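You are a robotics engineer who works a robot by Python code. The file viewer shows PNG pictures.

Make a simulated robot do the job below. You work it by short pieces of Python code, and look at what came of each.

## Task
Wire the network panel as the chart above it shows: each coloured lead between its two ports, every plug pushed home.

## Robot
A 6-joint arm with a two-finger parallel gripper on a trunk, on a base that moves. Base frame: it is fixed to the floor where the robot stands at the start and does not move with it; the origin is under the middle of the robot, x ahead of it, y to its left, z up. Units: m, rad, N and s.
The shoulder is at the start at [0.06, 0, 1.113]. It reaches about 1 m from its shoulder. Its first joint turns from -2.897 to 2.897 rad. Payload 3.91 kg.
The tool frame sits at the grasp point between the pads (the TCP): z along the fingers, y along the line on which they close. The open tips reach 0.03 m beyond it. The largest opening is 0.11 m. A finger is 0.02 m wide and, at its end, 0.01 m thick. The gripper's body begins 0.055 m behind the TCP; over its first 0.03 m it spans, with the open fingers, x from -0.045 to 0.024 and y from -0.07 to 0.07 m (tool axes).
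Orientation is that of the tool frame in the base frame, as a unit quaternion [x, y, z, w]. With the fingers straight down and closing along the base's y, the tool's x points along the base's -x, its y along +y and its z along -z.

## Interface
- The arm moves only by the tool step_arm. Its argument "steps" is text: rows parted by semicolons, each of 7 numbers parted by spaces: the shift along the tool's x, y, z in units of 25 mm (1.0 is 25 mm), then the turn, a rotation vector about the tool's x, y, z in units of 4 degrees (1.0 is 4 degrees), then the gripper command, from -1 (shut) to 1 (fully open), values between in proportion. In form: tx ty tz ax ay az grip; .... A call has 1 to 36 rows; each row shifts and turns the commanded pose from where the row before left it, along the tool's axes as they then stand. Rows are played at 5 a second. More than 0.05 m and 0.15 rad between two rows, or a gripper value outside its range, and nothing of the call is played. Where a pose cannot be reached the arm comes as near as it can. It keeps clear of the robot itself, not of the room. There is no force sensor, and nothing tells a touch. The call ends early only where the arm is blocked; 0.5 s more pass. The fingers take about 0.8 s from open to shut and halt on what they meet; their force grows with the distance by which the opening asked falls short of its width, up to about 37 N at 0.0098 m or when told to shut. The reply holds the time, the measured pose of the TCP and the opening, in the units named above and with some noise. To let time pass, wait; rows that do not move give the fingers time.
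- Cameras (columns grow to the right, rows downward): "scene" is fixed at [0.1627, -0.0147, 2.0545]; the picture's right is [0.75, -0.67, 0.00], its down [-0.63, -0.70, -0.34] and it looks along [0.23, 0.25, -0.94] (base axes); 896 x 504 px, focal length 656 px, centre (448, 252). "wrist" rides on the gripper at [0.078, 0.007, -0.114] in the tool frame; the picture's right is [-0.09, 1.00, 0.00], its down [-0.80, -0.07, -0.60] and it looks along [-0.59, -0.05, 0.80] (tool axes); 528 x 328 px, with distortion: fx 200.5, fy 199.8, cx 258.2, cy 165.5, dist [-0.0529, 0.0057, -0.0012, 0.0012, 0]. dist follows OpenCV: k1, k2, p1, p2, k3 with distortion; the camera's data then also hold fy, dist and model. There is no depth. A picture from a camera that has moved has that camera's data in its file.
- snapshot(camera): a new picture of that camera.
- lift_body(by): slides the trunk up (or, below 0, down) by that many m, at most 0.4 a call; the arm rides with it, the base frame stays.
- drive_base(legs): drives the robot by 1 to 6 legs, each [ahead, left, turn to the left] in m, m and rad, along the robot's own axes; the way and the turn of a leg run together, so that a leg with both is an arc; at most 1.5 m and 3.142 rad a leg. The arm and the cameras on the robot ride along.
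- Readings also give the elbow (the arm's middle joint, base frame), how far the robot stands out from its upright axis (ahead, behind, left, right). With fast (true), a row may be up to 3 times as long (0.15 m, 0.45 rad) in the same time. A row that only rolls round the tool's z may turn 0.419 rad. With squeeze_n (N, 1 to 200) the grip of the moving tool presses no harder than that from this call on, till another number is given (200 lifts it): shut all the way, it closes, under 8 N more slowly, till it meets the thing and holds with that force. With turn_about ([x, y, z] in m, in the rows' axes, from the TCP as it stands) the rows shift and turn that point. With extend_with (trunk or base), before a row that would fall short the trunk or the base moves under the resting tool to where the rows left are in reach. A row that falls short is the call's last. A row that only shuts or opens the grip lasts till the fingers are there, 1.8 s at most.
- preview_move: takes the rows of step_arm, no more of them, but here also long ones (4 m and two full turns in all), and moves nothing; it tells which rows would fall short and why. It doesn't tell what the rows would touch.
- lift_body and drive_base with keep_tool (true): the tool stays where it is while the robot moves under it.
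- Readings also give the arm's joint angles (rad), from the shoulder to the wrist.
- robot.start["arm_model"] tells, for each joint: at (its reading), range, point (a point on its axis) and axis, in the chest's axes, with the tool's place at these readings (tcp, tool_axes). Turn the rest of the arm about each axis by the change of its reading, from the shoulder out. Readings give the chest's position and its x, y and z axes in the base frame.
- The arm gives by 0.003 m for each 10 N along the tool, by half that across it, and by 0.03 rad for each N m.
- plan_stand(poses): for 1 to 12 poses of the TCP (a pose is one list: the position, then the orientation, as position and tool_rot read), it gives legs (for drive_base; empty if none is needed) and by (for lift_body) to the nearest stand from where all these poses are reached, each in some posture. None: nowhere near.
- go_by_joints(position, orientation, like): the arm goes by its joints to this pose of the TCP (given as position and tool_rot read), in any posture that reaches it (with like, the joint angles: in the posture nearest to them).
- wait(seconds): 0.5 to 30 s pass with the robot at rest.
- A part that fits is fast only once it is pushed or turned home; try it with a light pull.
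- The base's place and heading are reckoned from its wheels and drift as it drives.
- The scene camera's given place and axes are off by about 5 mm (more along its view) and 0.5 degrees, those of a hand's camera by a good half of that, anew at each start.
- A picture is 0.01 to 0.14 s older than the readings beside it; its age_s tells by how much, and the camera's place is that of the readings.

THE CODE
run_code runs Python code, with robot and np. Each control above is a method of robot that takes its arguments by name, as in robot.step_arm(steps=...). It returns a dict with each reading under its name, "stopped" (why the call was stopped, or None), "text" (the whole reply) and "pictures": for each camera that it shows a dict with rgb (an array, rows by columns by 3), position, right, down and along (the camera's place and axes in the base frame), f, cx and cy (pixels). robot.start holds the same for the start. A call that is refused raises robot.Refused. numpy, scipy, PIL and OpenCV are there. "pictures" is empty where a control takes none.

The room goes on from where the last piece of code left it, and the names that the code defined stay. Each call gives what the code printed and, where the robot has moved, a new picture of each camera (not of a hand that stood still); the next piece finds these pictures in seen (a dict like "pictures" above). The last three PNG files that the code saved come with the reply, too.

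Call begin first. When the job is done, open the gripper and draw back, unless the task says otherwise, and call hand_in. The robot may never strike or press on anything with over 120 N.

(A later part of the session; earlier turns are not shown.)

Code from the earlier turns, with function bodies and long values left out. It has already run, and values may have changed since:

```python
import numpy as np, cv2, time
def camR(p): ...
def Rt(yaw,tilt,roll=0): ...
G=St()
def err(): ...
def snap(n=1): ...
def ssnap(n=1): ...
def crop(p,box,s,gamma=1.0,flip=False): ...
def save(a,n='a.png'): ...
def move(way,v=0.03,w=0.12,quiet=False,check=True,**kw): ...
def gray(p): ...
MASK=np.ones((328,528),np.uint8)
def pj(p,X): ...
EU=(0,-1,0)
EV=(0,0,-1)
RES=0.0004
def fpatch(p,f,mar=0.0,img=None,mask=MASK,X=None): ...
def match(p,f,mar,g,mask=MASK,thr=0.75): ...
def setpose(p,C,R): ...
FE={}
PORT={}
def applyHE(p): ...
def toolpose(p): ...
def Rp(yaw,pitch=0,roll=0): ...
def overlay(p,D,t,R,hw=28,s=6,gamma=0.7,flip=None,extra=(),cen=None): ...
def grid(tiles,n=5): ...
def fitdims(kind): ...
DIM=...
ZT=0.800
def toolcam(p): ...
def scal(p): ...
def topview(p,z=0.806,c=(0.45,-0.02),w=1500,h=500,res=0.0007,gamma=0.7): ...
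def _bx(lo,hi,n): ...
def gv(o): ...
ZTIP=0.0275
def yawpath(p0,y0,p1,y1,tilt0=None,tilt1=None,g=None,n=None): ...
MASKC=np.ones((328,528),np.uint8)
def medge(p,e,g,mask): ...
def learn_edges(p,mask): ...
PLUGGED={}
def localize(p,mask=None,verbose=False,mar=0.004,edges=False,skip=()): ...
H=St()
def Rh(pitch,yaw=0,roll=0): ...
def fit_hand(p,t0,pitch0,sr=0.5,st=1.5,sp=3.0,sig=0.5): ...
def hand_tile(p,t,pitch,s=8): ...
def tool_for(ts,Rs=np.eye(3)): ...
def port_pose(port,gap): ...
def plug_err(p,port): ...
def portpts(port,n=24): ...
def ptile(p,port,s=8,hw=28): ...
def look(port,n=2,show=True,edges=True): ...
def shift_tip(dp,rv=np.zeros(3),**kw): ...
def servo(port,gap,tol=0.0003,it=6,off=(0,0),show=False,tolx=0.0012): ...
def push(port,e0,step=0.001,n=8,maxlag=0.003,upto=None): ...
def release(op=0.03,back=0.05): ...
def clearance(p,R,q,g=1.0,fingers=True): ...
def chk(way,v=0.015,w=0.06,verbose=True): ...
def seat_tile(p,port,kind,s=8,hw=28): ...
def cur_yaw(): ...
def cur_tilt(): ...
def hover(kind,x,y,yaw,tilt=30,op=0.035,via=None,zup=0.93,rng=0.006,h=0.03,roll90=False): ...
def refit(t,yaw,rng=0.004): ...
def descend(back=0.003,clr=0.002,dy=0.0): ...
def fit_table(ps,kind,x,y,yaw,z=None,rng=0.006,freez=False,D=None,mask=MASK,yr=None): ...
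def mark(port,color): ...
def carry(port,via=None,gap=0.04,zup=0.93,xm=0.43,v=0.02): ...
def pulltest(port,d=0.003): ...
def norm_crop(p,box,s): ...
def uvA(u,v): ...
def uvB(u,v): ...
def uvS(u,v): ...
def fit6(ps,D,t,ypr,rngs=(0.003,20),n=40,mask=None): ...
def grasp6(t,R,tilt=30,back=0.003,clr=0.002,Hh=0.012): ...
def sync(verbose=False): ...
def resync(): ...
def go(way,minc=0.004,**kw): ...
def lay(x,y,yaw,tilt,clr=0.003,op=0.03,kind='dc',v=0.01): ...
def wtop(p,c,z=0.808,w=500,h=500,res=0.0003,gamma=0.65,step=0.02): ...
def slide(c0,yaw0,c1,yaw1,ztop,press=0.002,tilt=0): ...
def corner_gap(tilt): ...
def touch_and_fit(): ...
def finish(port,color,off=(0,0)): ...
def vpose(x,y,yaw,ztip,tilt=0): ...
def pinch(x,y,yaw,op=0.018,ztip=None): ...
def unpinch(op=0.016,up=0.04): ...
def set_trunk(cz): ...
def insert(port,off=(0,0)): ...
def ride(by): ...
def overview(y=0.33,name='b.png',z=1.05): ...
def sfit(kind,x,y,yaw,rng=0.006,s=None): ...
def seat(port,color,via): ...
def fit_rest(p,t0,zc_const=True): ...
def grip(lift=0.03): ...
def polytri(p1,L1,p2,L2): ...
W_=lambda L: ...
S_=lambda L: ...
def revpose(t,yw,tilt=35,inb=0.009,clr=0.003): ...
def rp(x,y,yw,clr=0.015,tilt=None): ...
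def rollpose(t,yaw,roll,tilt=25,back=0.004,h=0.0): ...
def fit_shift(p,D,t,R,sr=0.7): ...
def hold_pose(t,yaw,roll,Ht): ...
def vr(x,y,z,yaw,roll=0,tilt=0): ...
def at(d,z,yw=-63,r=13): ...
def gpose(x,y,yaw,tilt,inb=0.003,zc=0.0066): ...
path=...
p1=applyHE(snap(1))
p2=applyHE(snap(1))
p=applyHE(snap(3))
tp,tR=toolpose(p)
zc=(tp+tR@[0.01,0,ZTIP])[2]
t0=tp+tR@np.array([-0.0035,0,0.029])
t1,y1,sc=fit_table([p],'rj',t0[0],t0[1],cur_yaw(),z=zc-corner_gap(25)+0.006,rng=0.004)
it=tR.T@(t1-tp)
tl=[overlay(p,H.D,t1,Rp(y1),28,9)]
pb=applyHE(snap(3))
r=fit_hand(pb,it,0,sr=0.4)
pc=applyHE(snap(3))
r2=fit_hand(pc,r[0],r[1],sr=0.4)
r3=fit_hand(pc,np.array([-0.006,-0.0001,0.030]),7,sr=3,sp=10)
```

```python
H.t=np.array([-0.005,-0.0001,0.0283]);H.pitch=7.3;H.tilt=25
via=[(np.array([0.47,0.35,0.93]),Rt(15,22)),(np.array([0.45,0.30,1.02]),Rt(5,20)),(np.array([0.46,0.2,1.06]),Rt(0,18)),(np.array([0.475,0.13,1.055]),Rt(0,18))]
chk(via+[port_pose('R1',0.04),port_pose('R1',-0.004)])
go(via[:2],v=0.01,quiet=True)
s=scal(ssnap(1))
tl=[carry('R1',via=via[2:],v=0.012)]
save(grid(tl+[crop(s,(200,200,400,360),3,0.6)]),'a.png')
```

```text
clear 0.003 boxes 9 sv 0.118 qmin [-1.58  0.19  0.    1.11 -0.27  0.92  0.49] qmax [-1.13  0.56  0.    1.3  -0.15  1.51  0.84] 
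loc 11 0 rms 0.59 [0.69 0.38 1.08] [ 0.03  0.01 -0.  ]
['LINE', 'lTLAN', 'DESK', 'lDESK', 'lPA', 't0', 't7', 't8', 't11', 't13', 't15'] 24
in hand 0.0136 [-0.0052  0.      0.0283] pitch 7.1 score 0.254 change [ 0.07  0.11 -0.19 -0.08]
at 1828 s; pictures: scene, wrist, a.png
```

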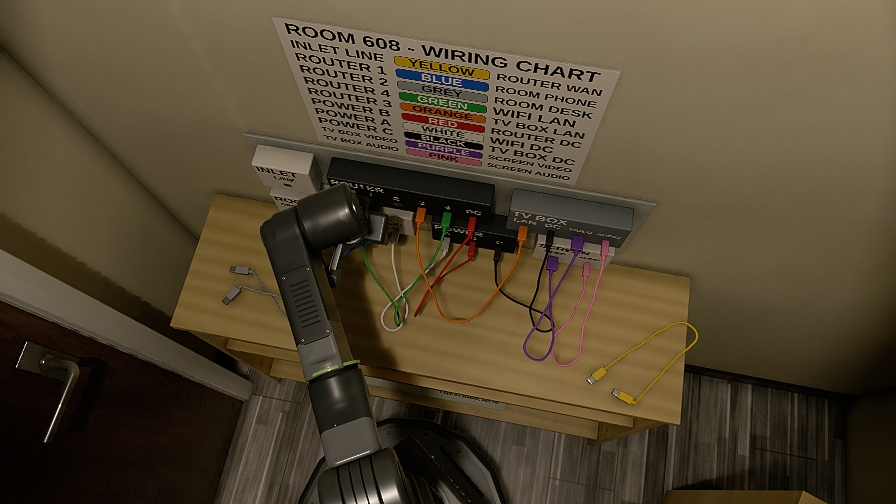

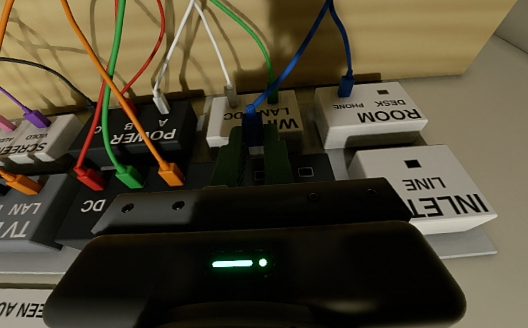

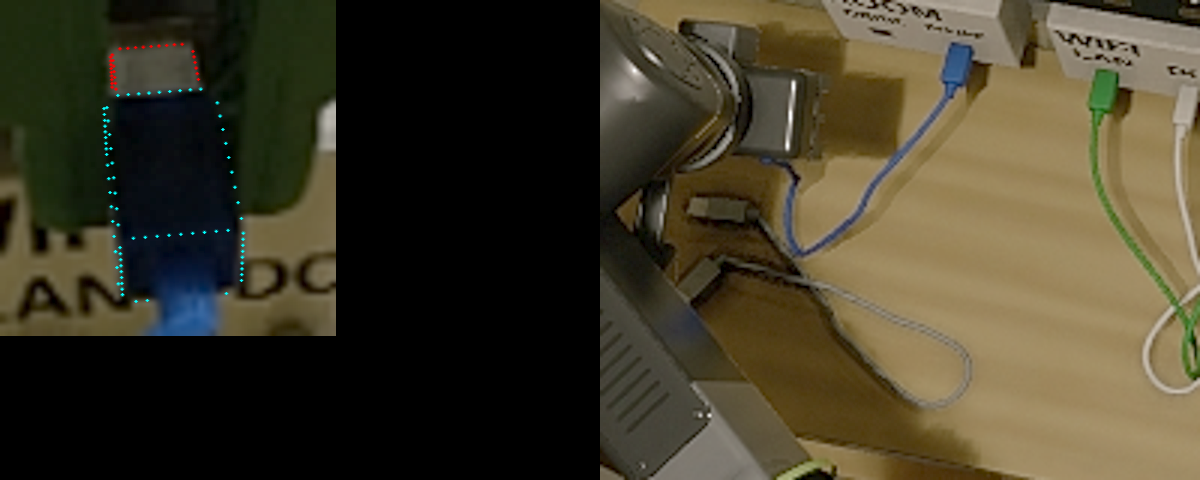

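```python
pB,e,a=servo('R1',0.007,tol=0.001,off=(0.0225,0))
c0=G.cp[0]-e[0];log=[]
for i in range(22):
    shift_tip(np.array([0.001,0,0]),v=0.003);p,e,a=look('R1',show=False);lag=G.cp[0]-c0-e[0]
    log.append((e[0]*1e3,lag*1e3))
    if lag>0.0032: break
print(' '.join('%.1f/%.1f'%l for l in log))
r=fit_hand(p,H.t,H.pitch,sr=0.5);print(r)
tl=[ptile(p,'R1',8)]
shift_tip(np.array([-0.012,0,0]),v=0.005)
save(grid(tl),'a.png')
```

```text
servo 2 tip err [-7.49 21.77  0.18] ang [ 0.3  0.1 -0.1] sd [0.04 0.06 0.04] n 15 17 rms 0.8
-6.5/0.0 -5.7/0.2 -4.7/0.2 -3.9/0.4 -2.9/0.4 -1.4/-0.1 -1.4/1.0 -0.9/1.4 -0.8/2.3 -0.8/3.3
(array([-0.0048, -0.    ,  0.0285]), np.float64(6.89336356902616), np.float64(0.20423598152738615), array([-0.0098,  0.0645,  0.1849, -0.2033]))
at 1842 s; pictures: scene, wrist, a.png
```

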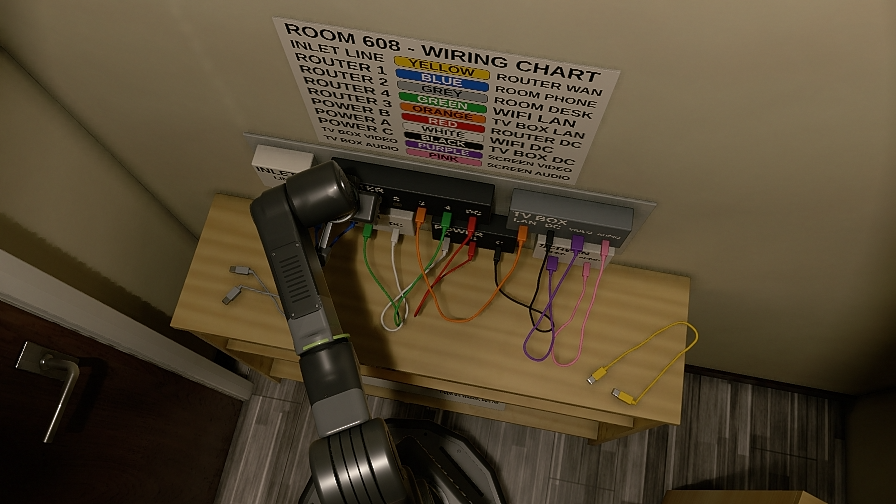

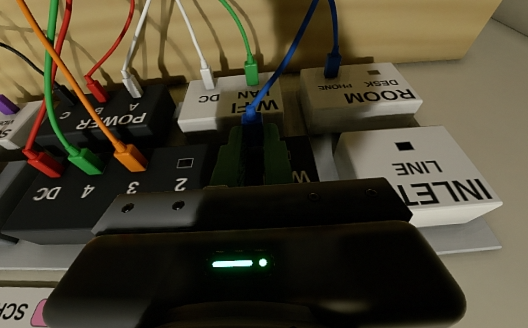

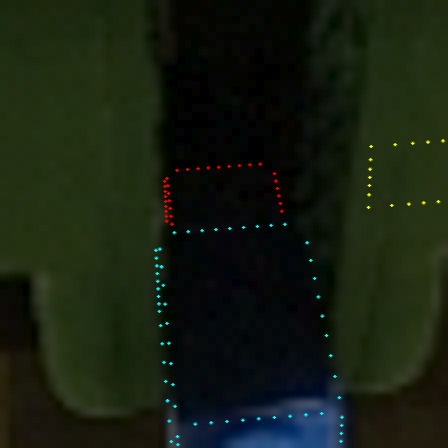

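```python
H.t=np.array([-0.0053,-0.0001,0.0289]);H.pitch=7.1
pB,e,a=servo('R1',0.008,tol=0.0005)
pA,e,a=servo('R1',0.002,tol=0.00035,it=8,tolx=0.0008)
assert np.abs(e[1:]).max()<0.0009
c0=G.cp[0]-e[0];log=[]
for i in range(16):
    shift_tip(np.array([0.0012,0,0]));p,e,a=look('R1',show=False);lag=G.cp[0]-c0-e[0]
    log.append('%.1f/%.1f(%.1f,%.1f)'%(e[0]*1e3,lag*1e3,e[1]*1e3,e[2]*1e3))
    if e[0]<0.002 and lag>0.0036: print('BLOCKED');break
    if e[0]>0.0052 or lag>0.0045: break
print(' '.join(log))
shift_tip(np.array([-(lag-0.0005),0,0]),v=0.003)
p,e,a=look('R1',show=False);print(e,np.degrees(a))
save(grid([ptile(pA,'R1',8),ptile(p,'R1',8)]),'a.png')
```

```text
servo 3 tip err [-6.99 -0.03 -0.46] ang [ 0.2  0.3 -0.1] sd [0.04 0.07 0.04] n 16 16 rms 1.1
servo 3 tip err [-2.08 -0.08  0.05] ang [ 0.2  0.3 -0.2] sd [0.05 0.08 0.04] n 14 16 rms 1.1
-1.1/0.2(-0.7,-0.4) -0.2/0.5(-1.3,-0.6) 1.5/0.0(-0.5,-0.9) 1.8/0.9(-0.5,-0.9) 2.9/1.0(0.0,-0.9) 3.6/1.6(-0.0,-0.8) 5.6/0.7(-0.1,-0.9)
[ 0.0056 -0.0001 -0.0009] [ 0.2699  0.4773 -0.1204]
at 1858 s; pictures: scene, wrist, a.png
```

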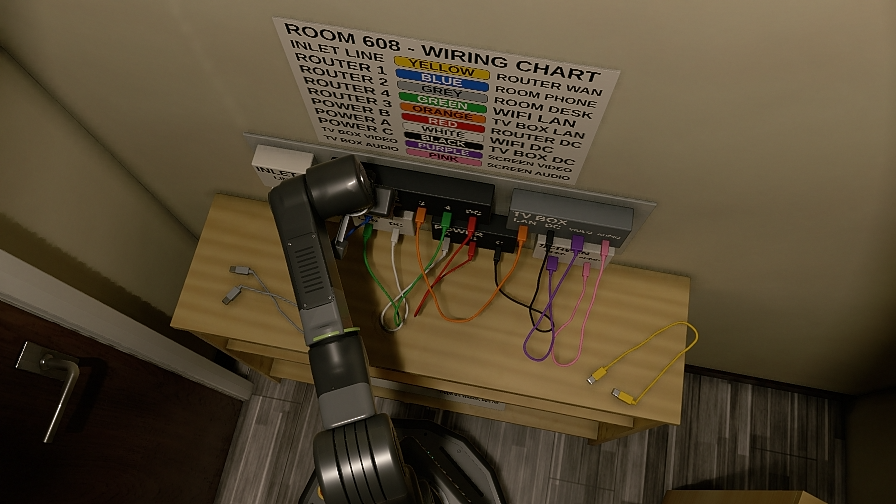

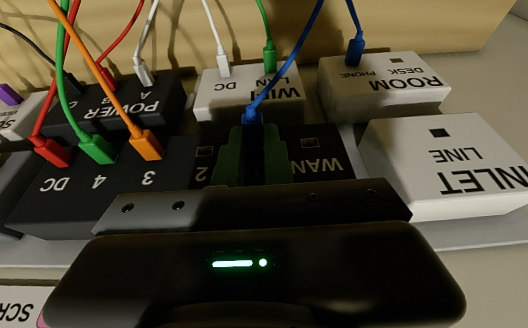

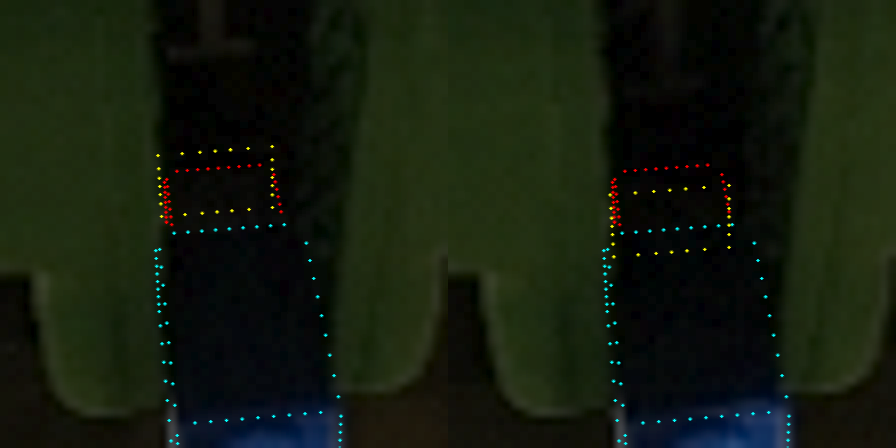

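```python
log=[]
for i in range(5):
    shift_tip(np.array([0.001,0,0]),v=0.003);p,e,a=look('R1',show=False);lag=G.cp[0]-c0-e[0]
    log.append('%.1f/%.1f(%.1f,%.1f)'%(e[0]*1e3,lag*1e3,e[1]*1e3,e[2]*1e3))
    if e[0]>0.0070 or lag>0.0035: break
print(' '.join(log))
shift_tip(np.array([-(lag-0.001),0,0]),v=0.003)
p0,e,a=look('R1',show=False);print(e,np.degrees(a));dep=e[0]
move([(G.cp,G.cR,gv(0.0185))]+[(G.cp,G.cR)]*4,check=False)
p1=localize(snap(4),mask=MASK*MASKC)
def dark(p): return crop(p,(222,100,288,166),8,0.4,True)
save(grid([dark(p0),dark(p1)]),'a.png')
```

```text
6.1/1.0(-0.1,-0.9) 6.4/1.7(-0.1,-0.9) 6.4/2.7(-0.1,-0.9) 6.4/3.7(-0.1,-0.9)
[ 0.0064 -0.0001 -0.0009] [ 0.2325  0.6647 -0.0514]
at [0.5389 0.1184 1.0439] err [-1.02  0.85  1.01] [0.16 0.3  0.05] open 0.0186
at 1864 s; pictures: scene, wrist, a.png
```

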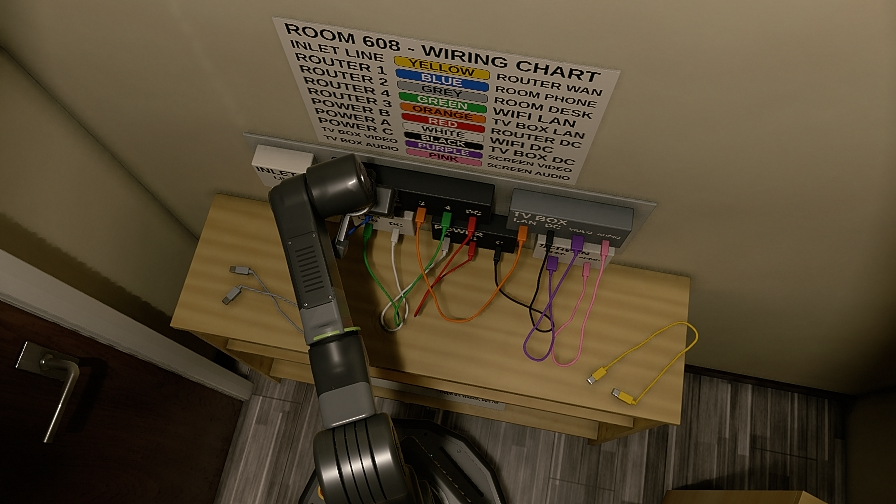

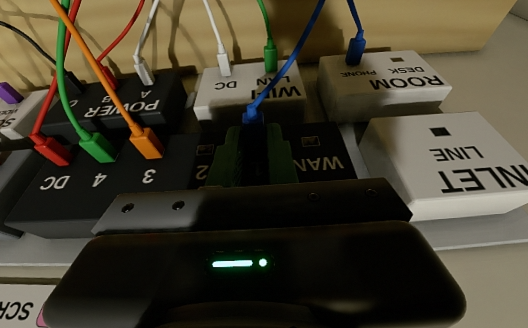

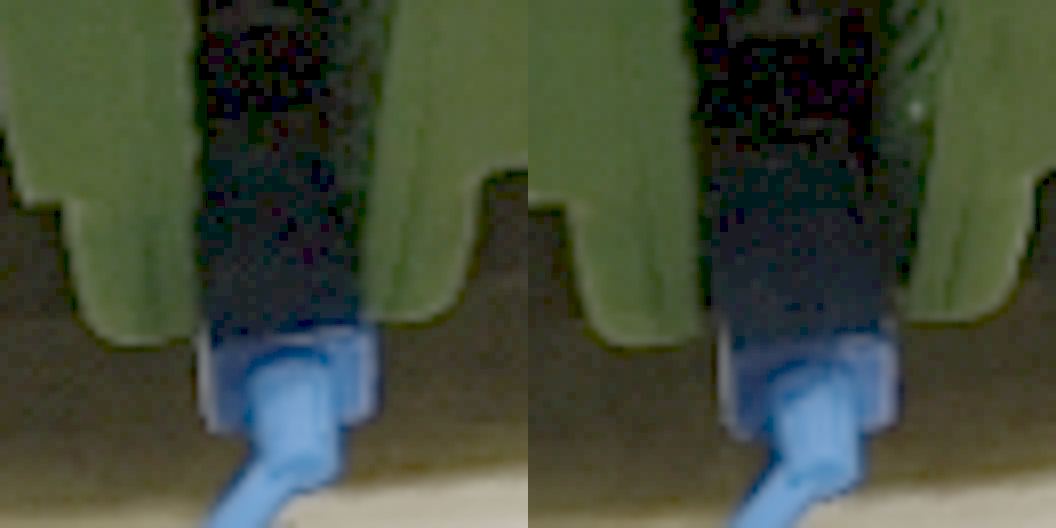

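```python
ts=PORT['R1']-np.array([0.012-dep,0,0.0002])
H.t=np.array([-0.012,-0.0001,0.0337]);H.pitch=0
gp,gR=tool_for(ts)
tp,tR=toolpose(p1);print(gp-tp)
off=G.cp-tp
move([(G.cp,G.cR,gv(0.023))]+[(G.cp,G.cR)]*3+[(gp+off*[0.5,1,1],gR)],v=0.003,w=0.04,check=False)
p2=localize(snap(4),mask=MASK*MASKC);tp,tR=toolpose(p2);print('to go',gp-tp)
if np.abs(gp-tp).max()>0.0007:
    move([(G.cp+(gp-tp)*0.9,gR)],v=0.003,check=False);p2=localize(snap(4),mask=MASK*MASKC);tp,tR=toolpose(p2);print('to go',gp-tp)
o=overlay(p2,H.D,ts,np.eye(3),33,8)
save(grid([o,dark(p2)]),'a.png')
```

```text
[-0.0114  0.0009 -0.0008]
at [0.5274 0.1178 1.0423] err [-0.52 -0.58  0.19] [ 0.39  0.05 -0.05] open 0.0225
to go [-0.0001 -0.0001  0.0001]
at 1867 s; pictures: scene, wrist, a.png
```

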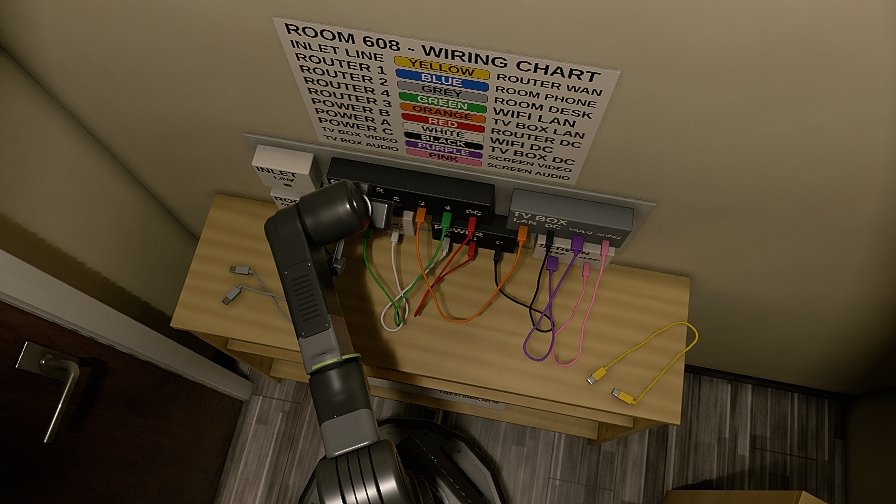

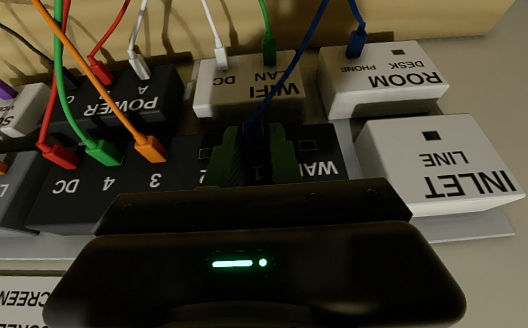

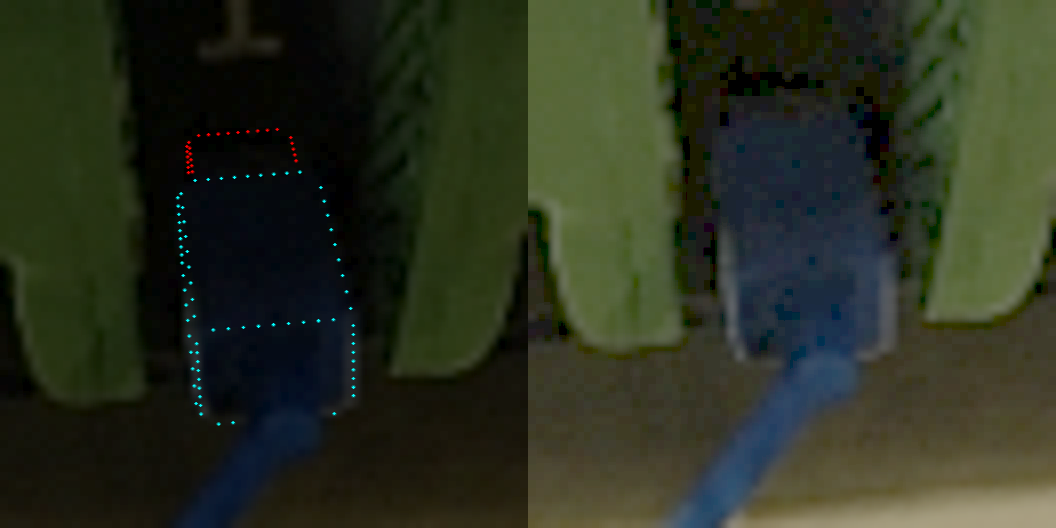

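```python
move([(G.cp,G.cR,gv(0.019)),(G.cp,G.cR,-1.0)]+[(G.cp,G.cR)]*4,check=False)
p,e,a=look('R1',show=False);print(G.open,e,np.degrees(a))
c0=G.cp[0]-e[0];log=[];ok=False
for i in range(16):
    shift_tip(np.array([0.0014,0,0]));p,e,a=look('R1',show=False);lag=G.cp[0]-c0-e[0]
    log.append('%.1f/%.1f(%.1f,%.1f)'%(e[0]*1e3,lag*1e3,e[1]*1e3,e[2]*1e3))
    if e[0]>0.0105 and lag>0.0060: ok=True;break
    if lag>0.0085: print('STUCK');break
print(' '.join(log));tl=[ptile(p,'R1',6)]
r=fit_hand(p,H.t,H.pitch,sr=1.5);print('in hand',r)
shift_tip(np.array([-(lag-0.0005),0,0]),v=0.003)
if ok and pulltest('R1'):
    release(op=0.027);mark('R1','blue')
    p1=localize(snap(3),mask=MASKC*MASK);tl.append(seat_tile(p1,'R1','rj',6));print('released; plugged:',len(PLUGGED))
save(grid(tl),'a.png')
```

```text
at [0.5275 0.1174 1.0419] err [-0.46 -1.   -0.21] [0.29 0.2  0.04] open 0.0139
0.0139 [ 0.0062 -0.0002 -0.0005] [ 0.2389  0.2466 -0.0577]
6.6/1.1(-0.1,-0.6) 6.7/2.3(0.0,-0.6) 7.6/2.8(0.2,-0.6) 8.4/3.4(0.2,-0.6) 11.1/2.1(0.2,-0.7) 12.1/2.5(0.2,-0.8) 12.2/3.8(0.2,-0.8) 12.2/5.2(0.2,-0.8) 12.3/6.6(0.2,-0.8)
in hand (array([-0.0126, -0.0004,  0.0337]), np.float64(-0.050867087641142866), np.float64(0.16654617888180215), array([ 0.275 , -0.3064, -0.5513, -0.0254]))
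pull test: 12.3 -> 12.3 -> 12.3
released; plugged: 16
at 1886 s; pictures: scene, wrist, a.png
```

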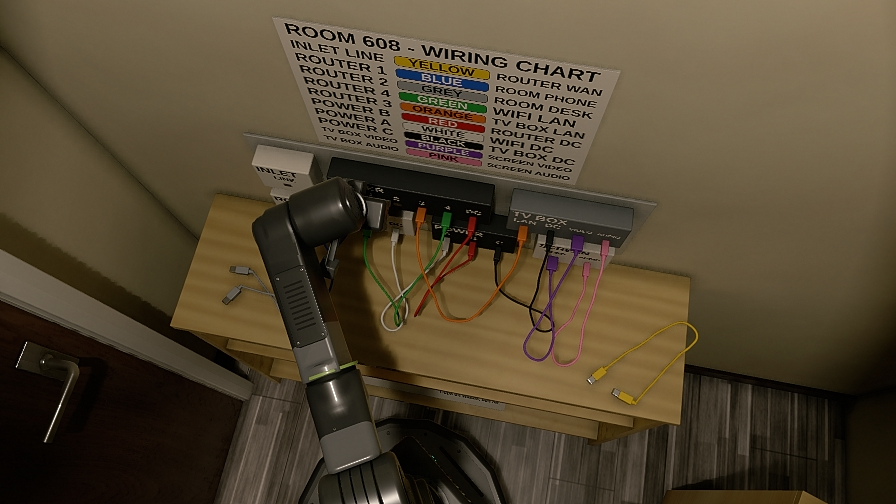

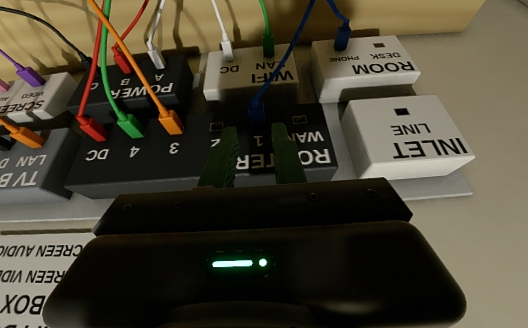

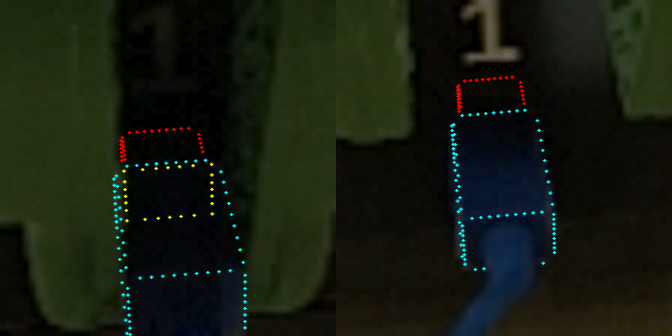

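```python
go([(np.array([0.46,0.16,1.10]),Rt(0,18)),(np.array([0.43,0.33,1.08]),Rt(0,10)),(np.array([0.41,0.41,0.98]),Rt(0,5)),(np.array([0.40,0.43,0.93]),Rt(0,5))],quiet=True)
pb=localize(snap(3),mask=MASK*MASKC);s=scal(ssnap(3));H.s=s
save(grid([wtop(pb,(0.42,0.32),z=0.81,w=900,h=650,res=0.00035,step=0.02,gamma=0.55),topview(s,c=(0.45,0.25),w=900,h=650,res=0.0005)]),'a.png')
```

```text
at 1890 s; pictures: scene, wrist, a.png
```

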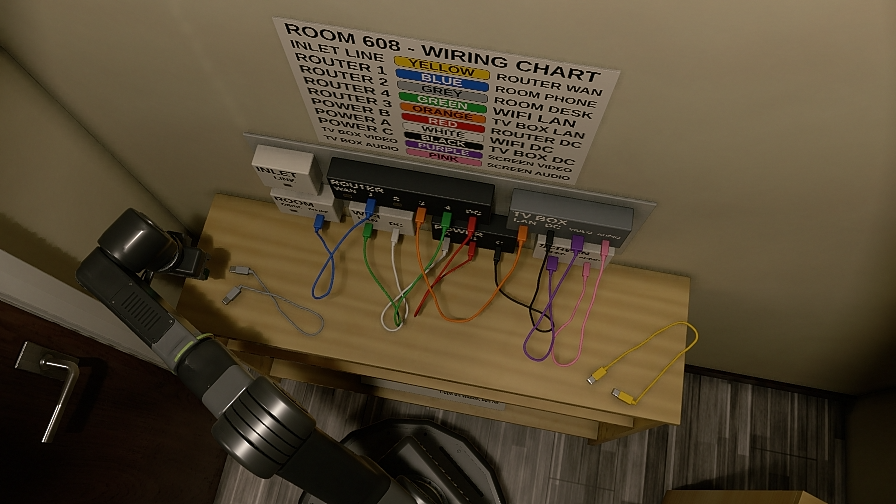

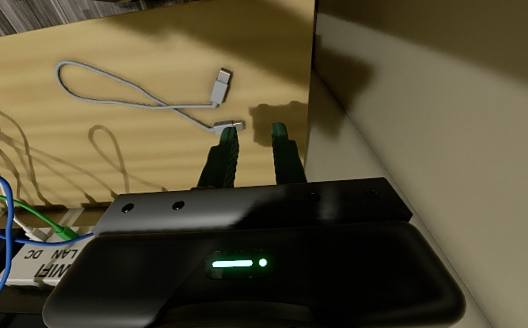

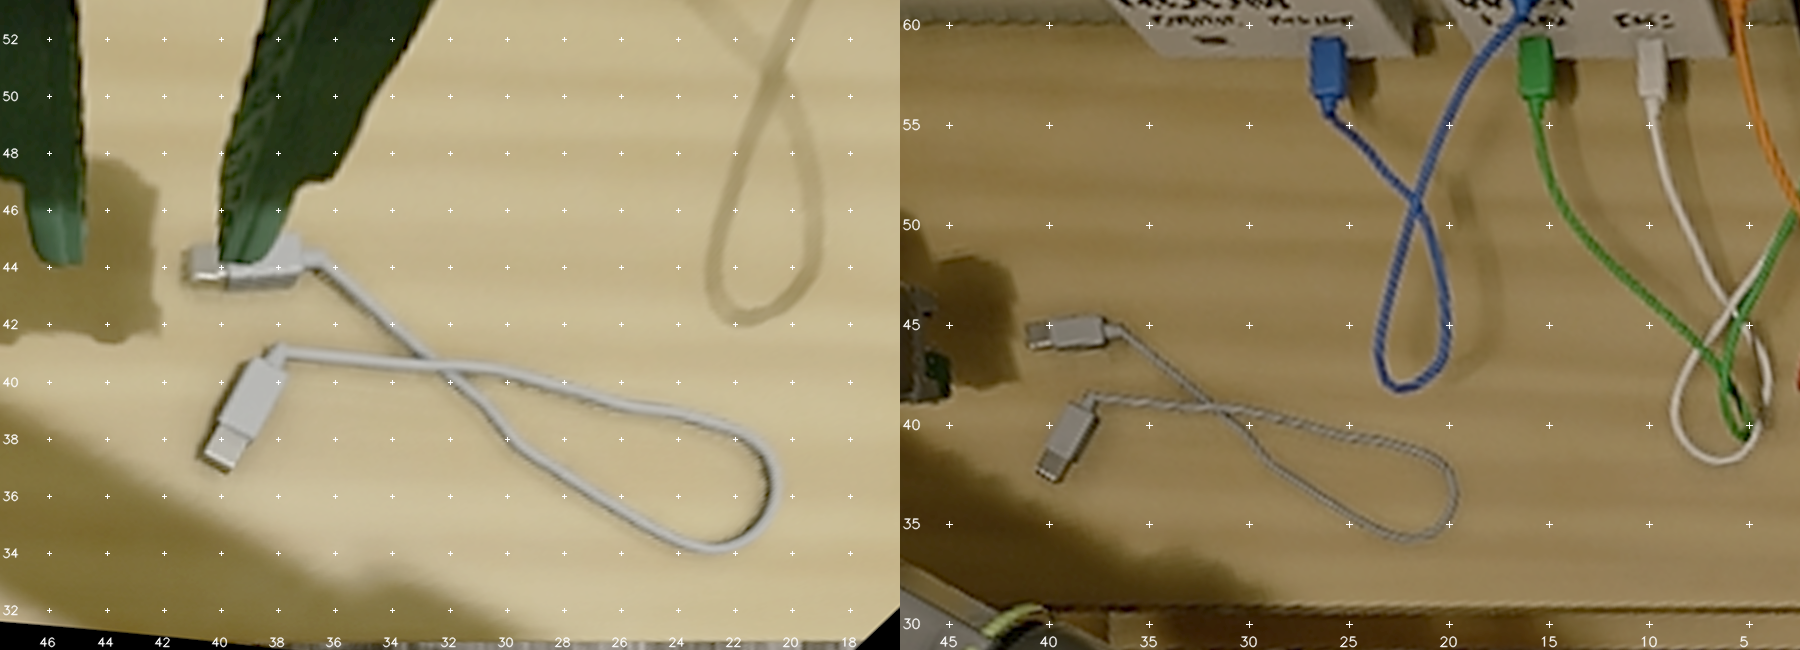

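```python
t,y1,sc=fit_table([pb,s],'rj',0.384,0.397,152,rng=0.004);print(t,y1,sc)
print(fit6([pb,s],DIM['rj'],t,(y1,0,0),rngs=(0.001,6)))
tl=[hover('rj',t[0],t[1],y1,tilt=25,op=0.026,zup=0.93,rng=0.003)]
tl.append(descend(back=0.004,clr=0.003))
save(grid(tl),'a.png')
```

```text
[0.3845 0.3944 0.806 ] 150.9257979807005 0.294453141722803
(array([0.3846, 0.3943, 0.806 ]), array([149.5855,  -9.4462,  -0.8121]), np.float64(0.2991420160019091))
fit [0.3836 0.395  0.806 ] yaw 149.6 score 0.291 moved [-0.9  0.6] -1.4
fit [0.3823 0.3964 0.806 ] yaw 149.9 score 0.263 moved [-1.2  1.4] 0.3
left to go [-1.2  0.6 -1.4]
fit [0.3838 0.3953 0.806 ] yaw 150.3 score 0.258 moved [ 1.5 -1.1] 0.4
corner z 0.8022 plug in tool [-0.0113  0.0006  0.0333]
at 1900 s; pictures: scene, wrist, a.png
```

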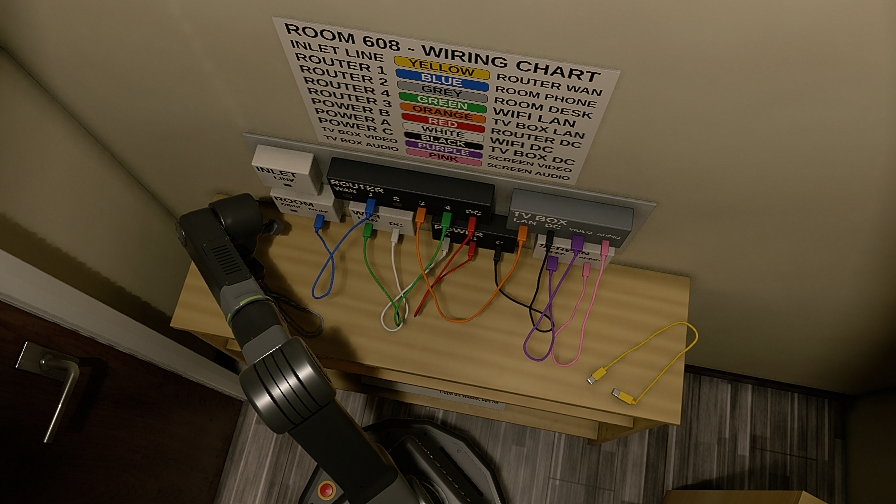

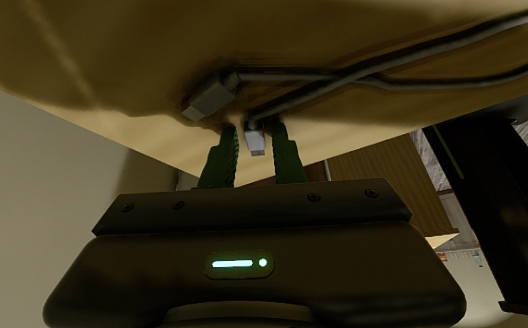

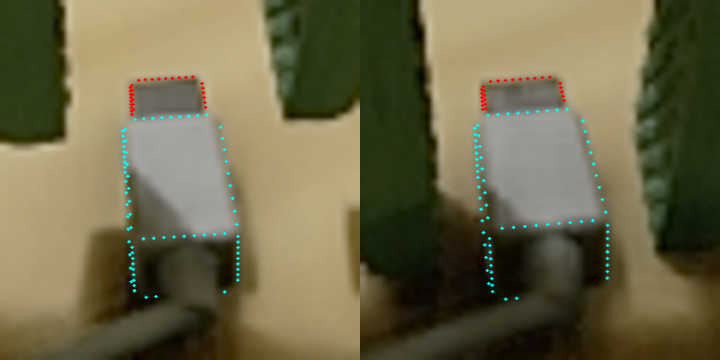

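```python
tl=grip(lift=0.03)
print(H.t,H.pitch,G.open)
save(grid(tl),'a.png')
assert 0.0130<G.open<0.0145
p0=G.cp.copy();y0=cur_yaw()
p1=np.array([0.41,0.385,0.90]);p2=np.array([0.455,0.33,0.92])
via=[(p1,Rt(y0-8,20))]+yawpath(p1,y0-8,p2,10,20,24,n=22)
chk(via+[port_pose('DESK',0.04),port_pose('DESK',-0.011)])
```

```text
resting: corner z 0.8019 plug in tool [-0.0118  0.0006  0.0336] yaw off -0.4 score 0.271
free pitch -0.1 score 0.271 [-0.0118  0.0006  0.0336]
shut 0.0137 [-0.0121 -0.0003  0.0335] pitch -0.3 score 0.256
lifted 0.0137 [-0.0121 -0.0003  0.0336] pitch -0.4 score 0.276
[-0.012  -0.0001  0.0336] 0.0 0.0137
clear 0.005 boxes 9 sv 0.124 qmin [-1.59  0.4   0.    1.02 -0.38  0.98 -1.77] qmax [-1.44  0.64  0.    1.39  0.4   1.54  1.02]
at 1904 s; pictures: scene, wrist, a.png
```

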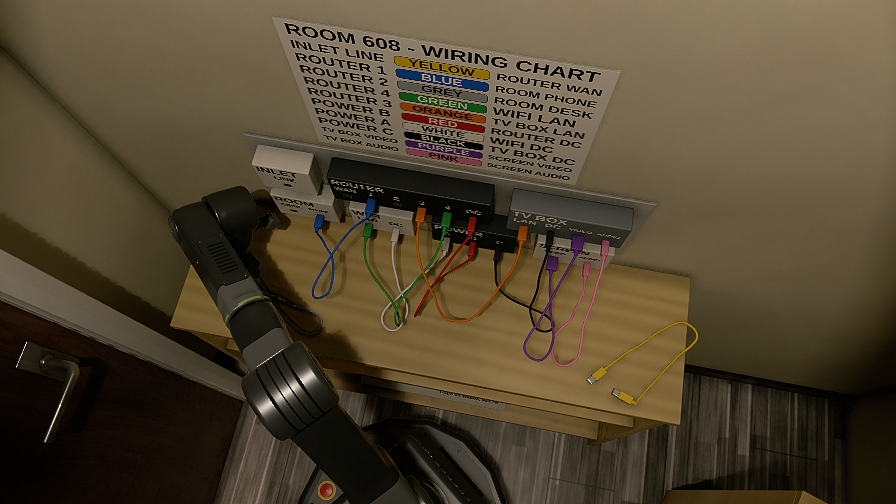

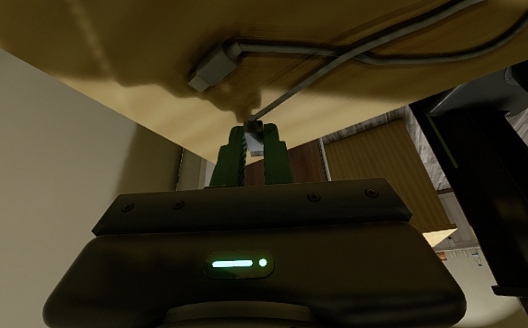

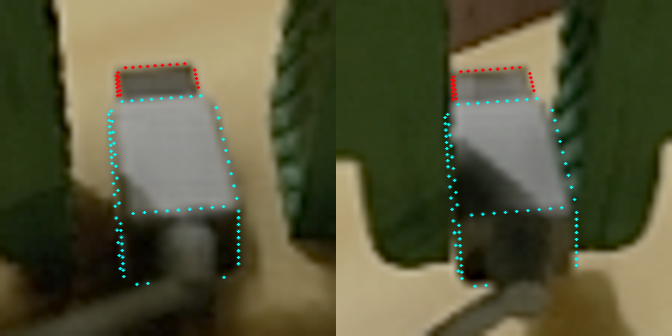

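```python
pm=np.array([0.435,0.375,0.91])
via=[(p1,Rt(y0-8,20))]+yawpath(p1,y0-8,pm,55,20,22,n=14)+yawpath(pm,55,np.array([0.465,0.31,0.922]),3,22,25,n=9)
tl=[carry('DESK',via=via,v=0.01)]
s=scal(ssnap(2))
save(grid(tl+[crop(s,(200,200,400,360),3,0.6)]),'a.png')
```

```text
None 7
in hand 0.0137 [-0.012  -0.      0.0336] pitch -0.5 score 0.224 change [ 0.02  0.07 -0.05 -0.27]
at 1911 s; pictures: scene, wrist, a.png
```

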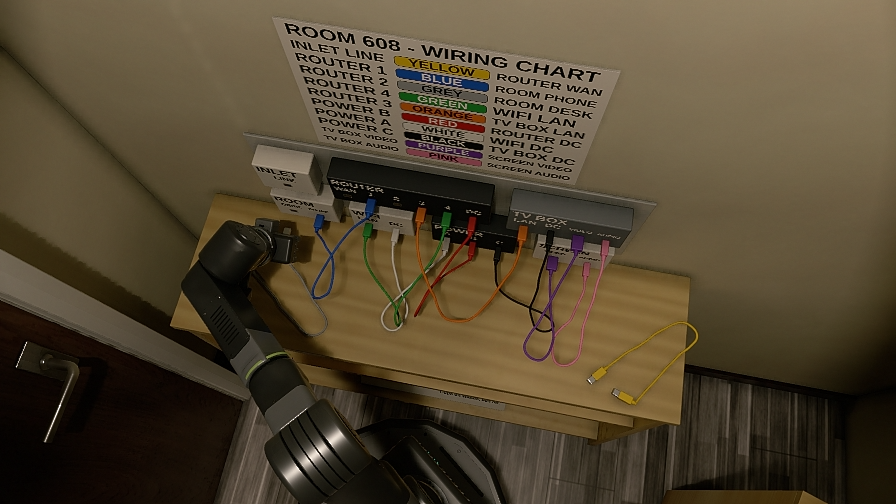

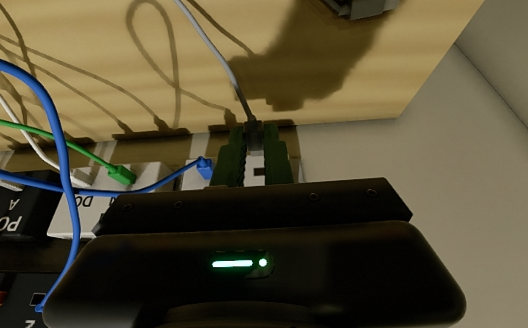

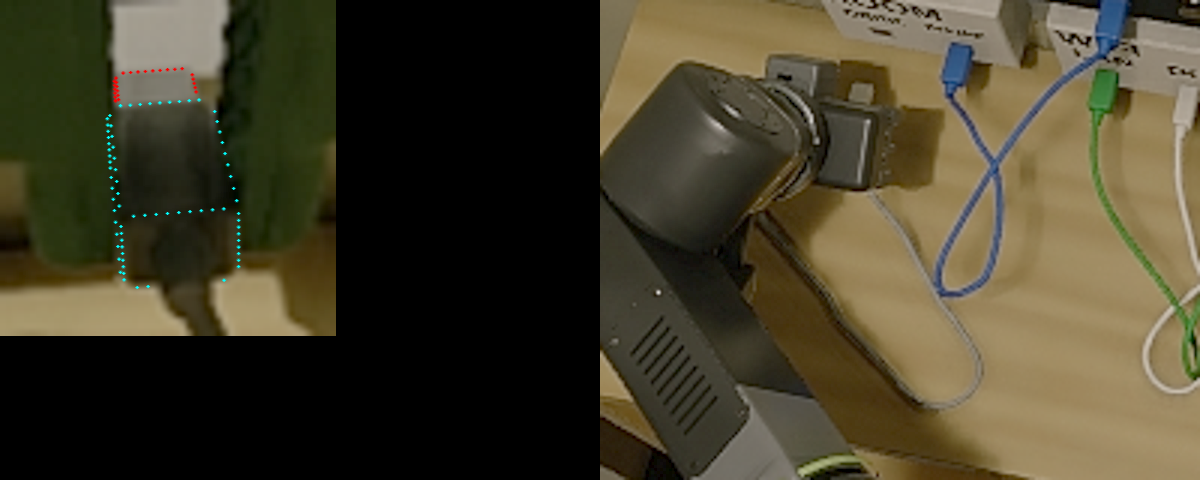

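```python
go([port_pose('DESK',0.014)],v=0.008)
p,e,a=look('DESK',show=False);print(e,np.degrees(a),p['nloc'],p['nedge'],p.get('used'),plug_err(p,'DESK')[2])
save(grid([ptile(p,'DESK',10)]),'a.png')
```

```text
at [0.5069 0.288  0.9217] err [-0.06 -0.05 -1.3 ] [-0.05 -0.07  0.12] open 0.0137
[-0.0142  0.0006 -0.0003] [-0.157  -0.0469  0.1007] 1 3 ['lWDC'] [0.0006 0.0004 0.0004]
at 1914 s; pictures: scene, wrist, a.png
```

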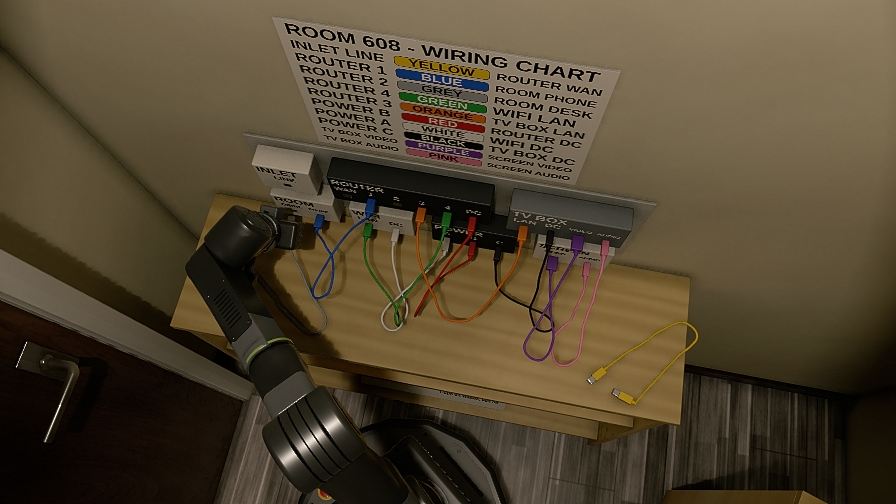

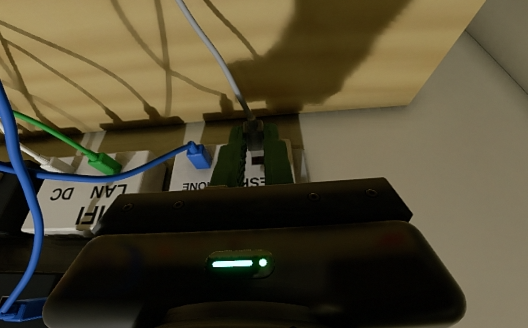

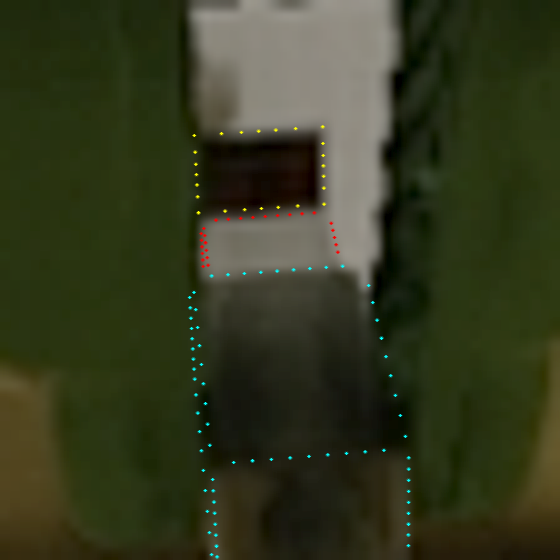

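```python
print(RES,EU,EV)
def edge_pos(prof,sign):
    d=np.diff(prof)*sign;d=np.convolve(d,[.25,.5,.25],'same');i=d[2:-2].argmax()+2
    return i+0.5+0.5*(d[i-1]-d[i+1])/(d[i-1]-2*d[i]+d[i+1]),d[i]
def port_edges(A):
    h,w=A.shape;cy,cx=(h-1)/2,(w-1)/2;k=lambda m:int(round(m/RES))
    j0,j1=int(cy)-k(0.0085),int(cy)-k(0.0015);top=edge_pos(A[j0:j1,int(cx)-k(0.002):int(cx)+k(0.004)].mean(1),-1)
    i0,i1=int(cx)+k(0.0035),int(cx)+k(0.0095);r0=int(j0+top[0])+k(0.001)
    rt=edge_pos(A[r0:r0+k(0.002),i0:i1].mean(0),1)
    return np.array([(i0+rt[0]-cx)*RES,(j0+top[0]-cy)*RES]),(rt[1],top[1])
f=FE['DESK'];E0=port_edges(f['T']);print(E0)
a,m=fpatch(p,f,0,gray(p),np.ones_like(MASK));print(port_edges(a))
from PIL import Image
save(grid([np.dstack([cv2.resize(np.clip(x,0,255).astype(np.uint8),None,fx=8,fy=8,interpolation=cv2.INTER_CUBIC)]*3) for x in (f['T']*40+128 if abs(f['T']).max()<10 else f['T'],a)]),'a.png')
```

```text
0.0004 (0, -1, 0) (0, 0, -1)
(array([ 0.0066, -0.0044]), (np.float64(0.630620077252388), np.float64(0.5858204513788223)))
(array([ 0.0061, -0.0039]), (np.float64(24.58434009552002), np.float64(21.894617080688477)))
at 1914 s; pictures: a.png
```

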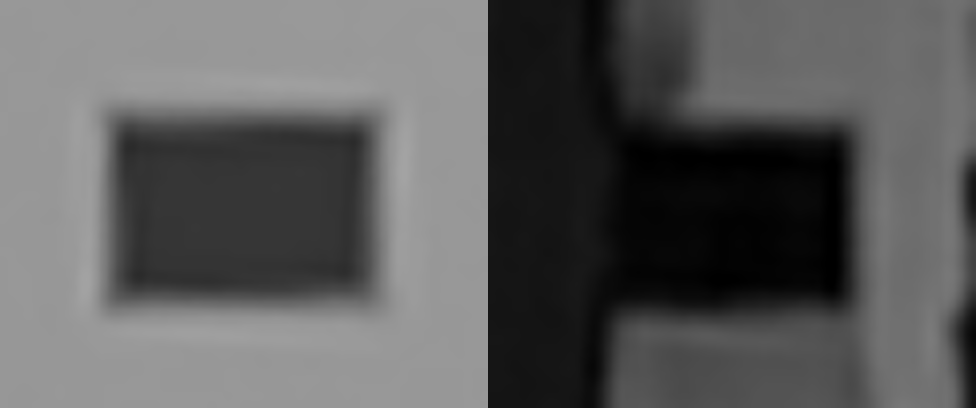

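```python
def look2(port,n=3):
    p=localize(snap(n),edges=True);f=FE[port];a,m=fpatch(p,f,0,gray(p),np.ones_like(MASK))
    (E,q),(E0,_)=port_edges(a),port_edges(f['T']);d=E-E0;off=np.array([0,-d[0],-d[1]])
    setpose(p,p['position']-off,camR(p))
    if 'cov' not in p: p['cov']=np.eye(6)*1e-6
    e,an,sd=plug_err(p,port);print('e',np.round(e*1e3,2),'ang',np.round(np.degrees(an),1),'port off',np.round(off[1:]*1e3,2),'q',np.round(q,1),'n',p['nloc'],p['nedge'])
    return p,e,an,min(q)
for gap in (0.009,0.009,0.004,0.004,0.004):
    p,e,a,q=look2('DESK')
    if q<2.5: print('weak');break
    d=np.array([-gap,0,0])-e
    if abs(d[0])<0.001: d[0]=0
    if np.abs(d).max()>0.0003: shift_tip(d*[1,.9,.9],v=0.005)
p,e,a,q=look2('DESK')
save(grid([ptile(p,'DESK',10)]),'a.png')
```

```text
e [-13.62   0.12  -0.15] ang [-0.1 -0.1  0.1] port off [-0.12 -0.37] q [25.5 22.3] n 1 4
e [-9.24 -0.46 -0.12] ang [-0.2 -0.  -0. ] port off [-0.6  -0.37] q [23.5 17.5] n 1 3
e [-9.81 -0.46  0.78] ang [-0.3  0.1  0.1] port off [ 0.35 -0.89] q [25.7 23.5] n 1 3
e [-3.69  1.21  0.64] ang [-0.3  0.1 -0. ] port off [ 0.16 -0.67] q [25.  18.8] n 1 2
e [-2.47 -0.51 -0.3 ] ang [-0.  -0.   0.1] port off [ 0.73 -0.23] q [19.7 19. ] n 0 0
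e [-5.9  -0.35  0.45] ang [-0.3  0.   0.2] port off [-0.09 -1.3 ] q [25.8 16.8] n 1 2
at 1919 s; pictures: scene, wrist, a.png
```

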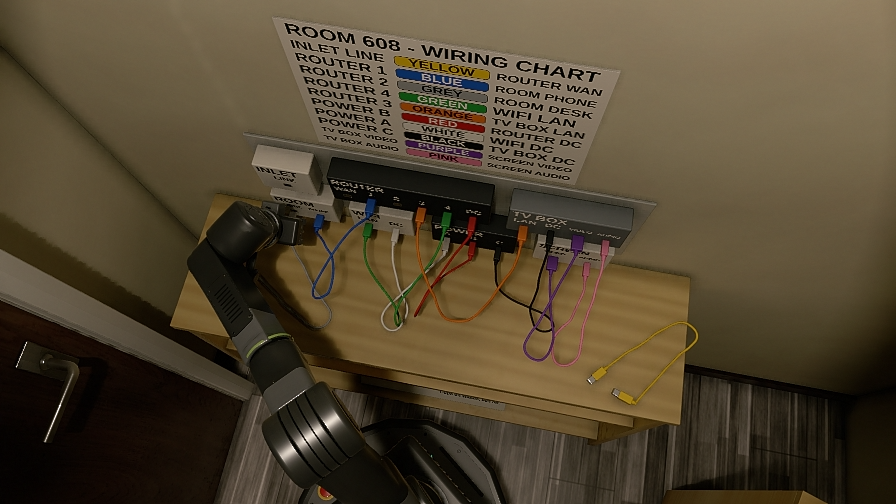

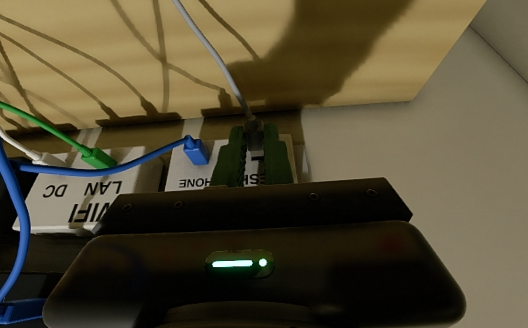

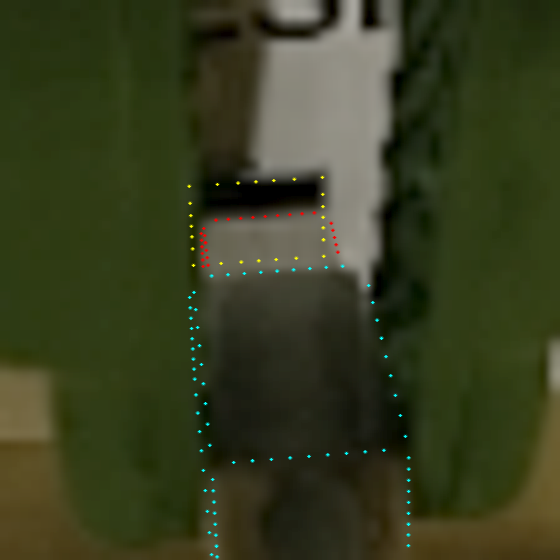

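```python
added=[]
for k in [k for k,f in FE.items() if 0.05<f['X'][1]<0.33 and f['X'][2]<0.96 and not f.get('port') and not k.startswith('s_')]:
    f=FE[k];T=f['T'];h,w=T.shape;ww=31
    if w<45: continue
    for j,i0 in enumerate(range(0,w-ww+1,15)):
        Ts=T[:,i0:i0+ww].copy()
        if Ts.std()<0.7*T.std(): continue
        X=f['X']+((i0+(ww-1)/2)-(w-1)/2)*RES*np.array(EU)
        g={'X':X,'w':(ww-1)*RES+1e-6,'h':f['h'],'port':False,'T':Ts}
        r=match(p,g,0.003,gray(p),MASKC,0.8)
        if r: FE['s_%s%d'%(k,j)]=g;added.append((k,j,round(r[1],2),np.round(r[0]-pj(p,X),1)))
print(added)
for i in range(3): p,e,a,q=look2('DESK')
print(p.get('used'),plug_err(p,'DESK')[2])
```

```text
[('lWLAN', 3, 0.91, array([-0.2,  0.9])), ('lWLAN', 4, 0.91, array([-0.2,  1. ])), ('lWDC', 0, 0.99, array([-0.5,  1.2])), ('lWDC', 1, 0.98, array([-0.4,  1.1])), ('lWDC', 2, 0.99, array([-0.5,  1.1])), ('lWDC', 3, 0.99, array([-0.5,  1.1])), ('t10', 2, 0.9, array([0.2, 1.2])), ('t10', 3, 0.85, array([-0.3,  1.3]))]
e [-5.58 -0.35  0.13] ang [-0.1 -0.1  0.2] port off [-0.38 -0.53] q [24.9 15.6] n 9 2
e [-5.58 -0.38  0.14] ang [-0.1 -0.1  0.2] port off [-0.35 -0.52] q [25.5 16.1] n 9 2
e [-5.93 -0.28  0.33] ang [-0.1 -0.   0.2] port off [-0.26 -0.7 ] q [24.3 15.6] n 9 3
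['lWDC', 's_lWLAN3', 's_lWLAN4', 's_lWDC0', 's_lWDC1', 's_lWDC2', 's_lWDC3', 's_t102', 's_t103'] [0.0005 0.0004 0.0003]
at 1921 s; pictures: scene, wrist
```

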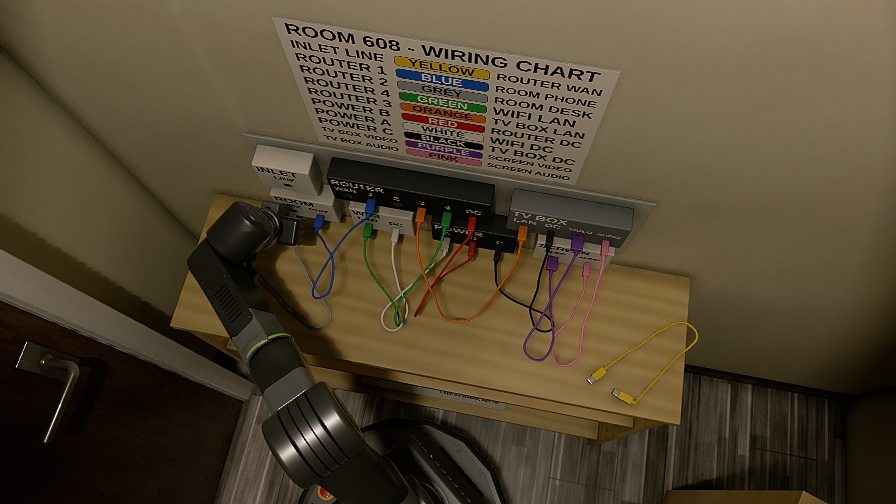

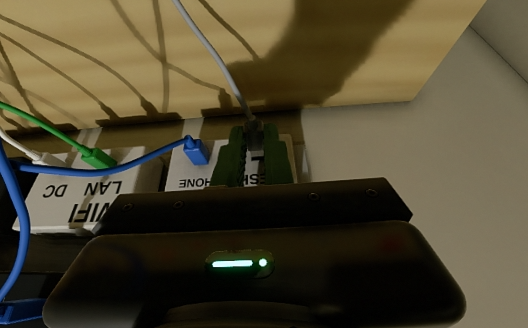

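```python
tl=finish('DESK','grey',off=(-0.0002,-0.0003))
save(grid(tl),'a.png')
```

```text
servo 5 tip err [-2.37 -0.05 -0.22] ang [-0.1  0.   0.2] sd [0.51 0.36 0.27] n 9 3 rms 1.0
depth/lag -0.4/-0.7(-0.2,0.0) 0.3/-0.3(0.2,0.1) 0.5/0.7(0.3,-0.0) 1.3/1.1(0.0,-0.0) 3.7/-0.1(-0.1,0.1) 4.7/0.5(-0.0,0.2) 5.9/0.9(-0.2,0.0) 5.9/2.5(0.1,0.1) 6.7/3.3(-0.0,0.1) 9.7/1.9(0.2,0.2) 10.7/2.5(0.2,0.0) 10.8/4.0(0.2,0.1) 11.6/4.9(-0.3,-0.2) 11.3/6.8(0.0,-0.0)
in hand [-0.0127 -0.0001  0.0332] pitch 0.9 change [ 0.11 -0.02 -0.58  0.47] ang [-0.3  1.   0. ] n 11 1
home
pull test: 11.3 -> 10.8 -> 11.0
released; plugged: 17
at 1947 s; pictures: scene, wrist, a.png
```

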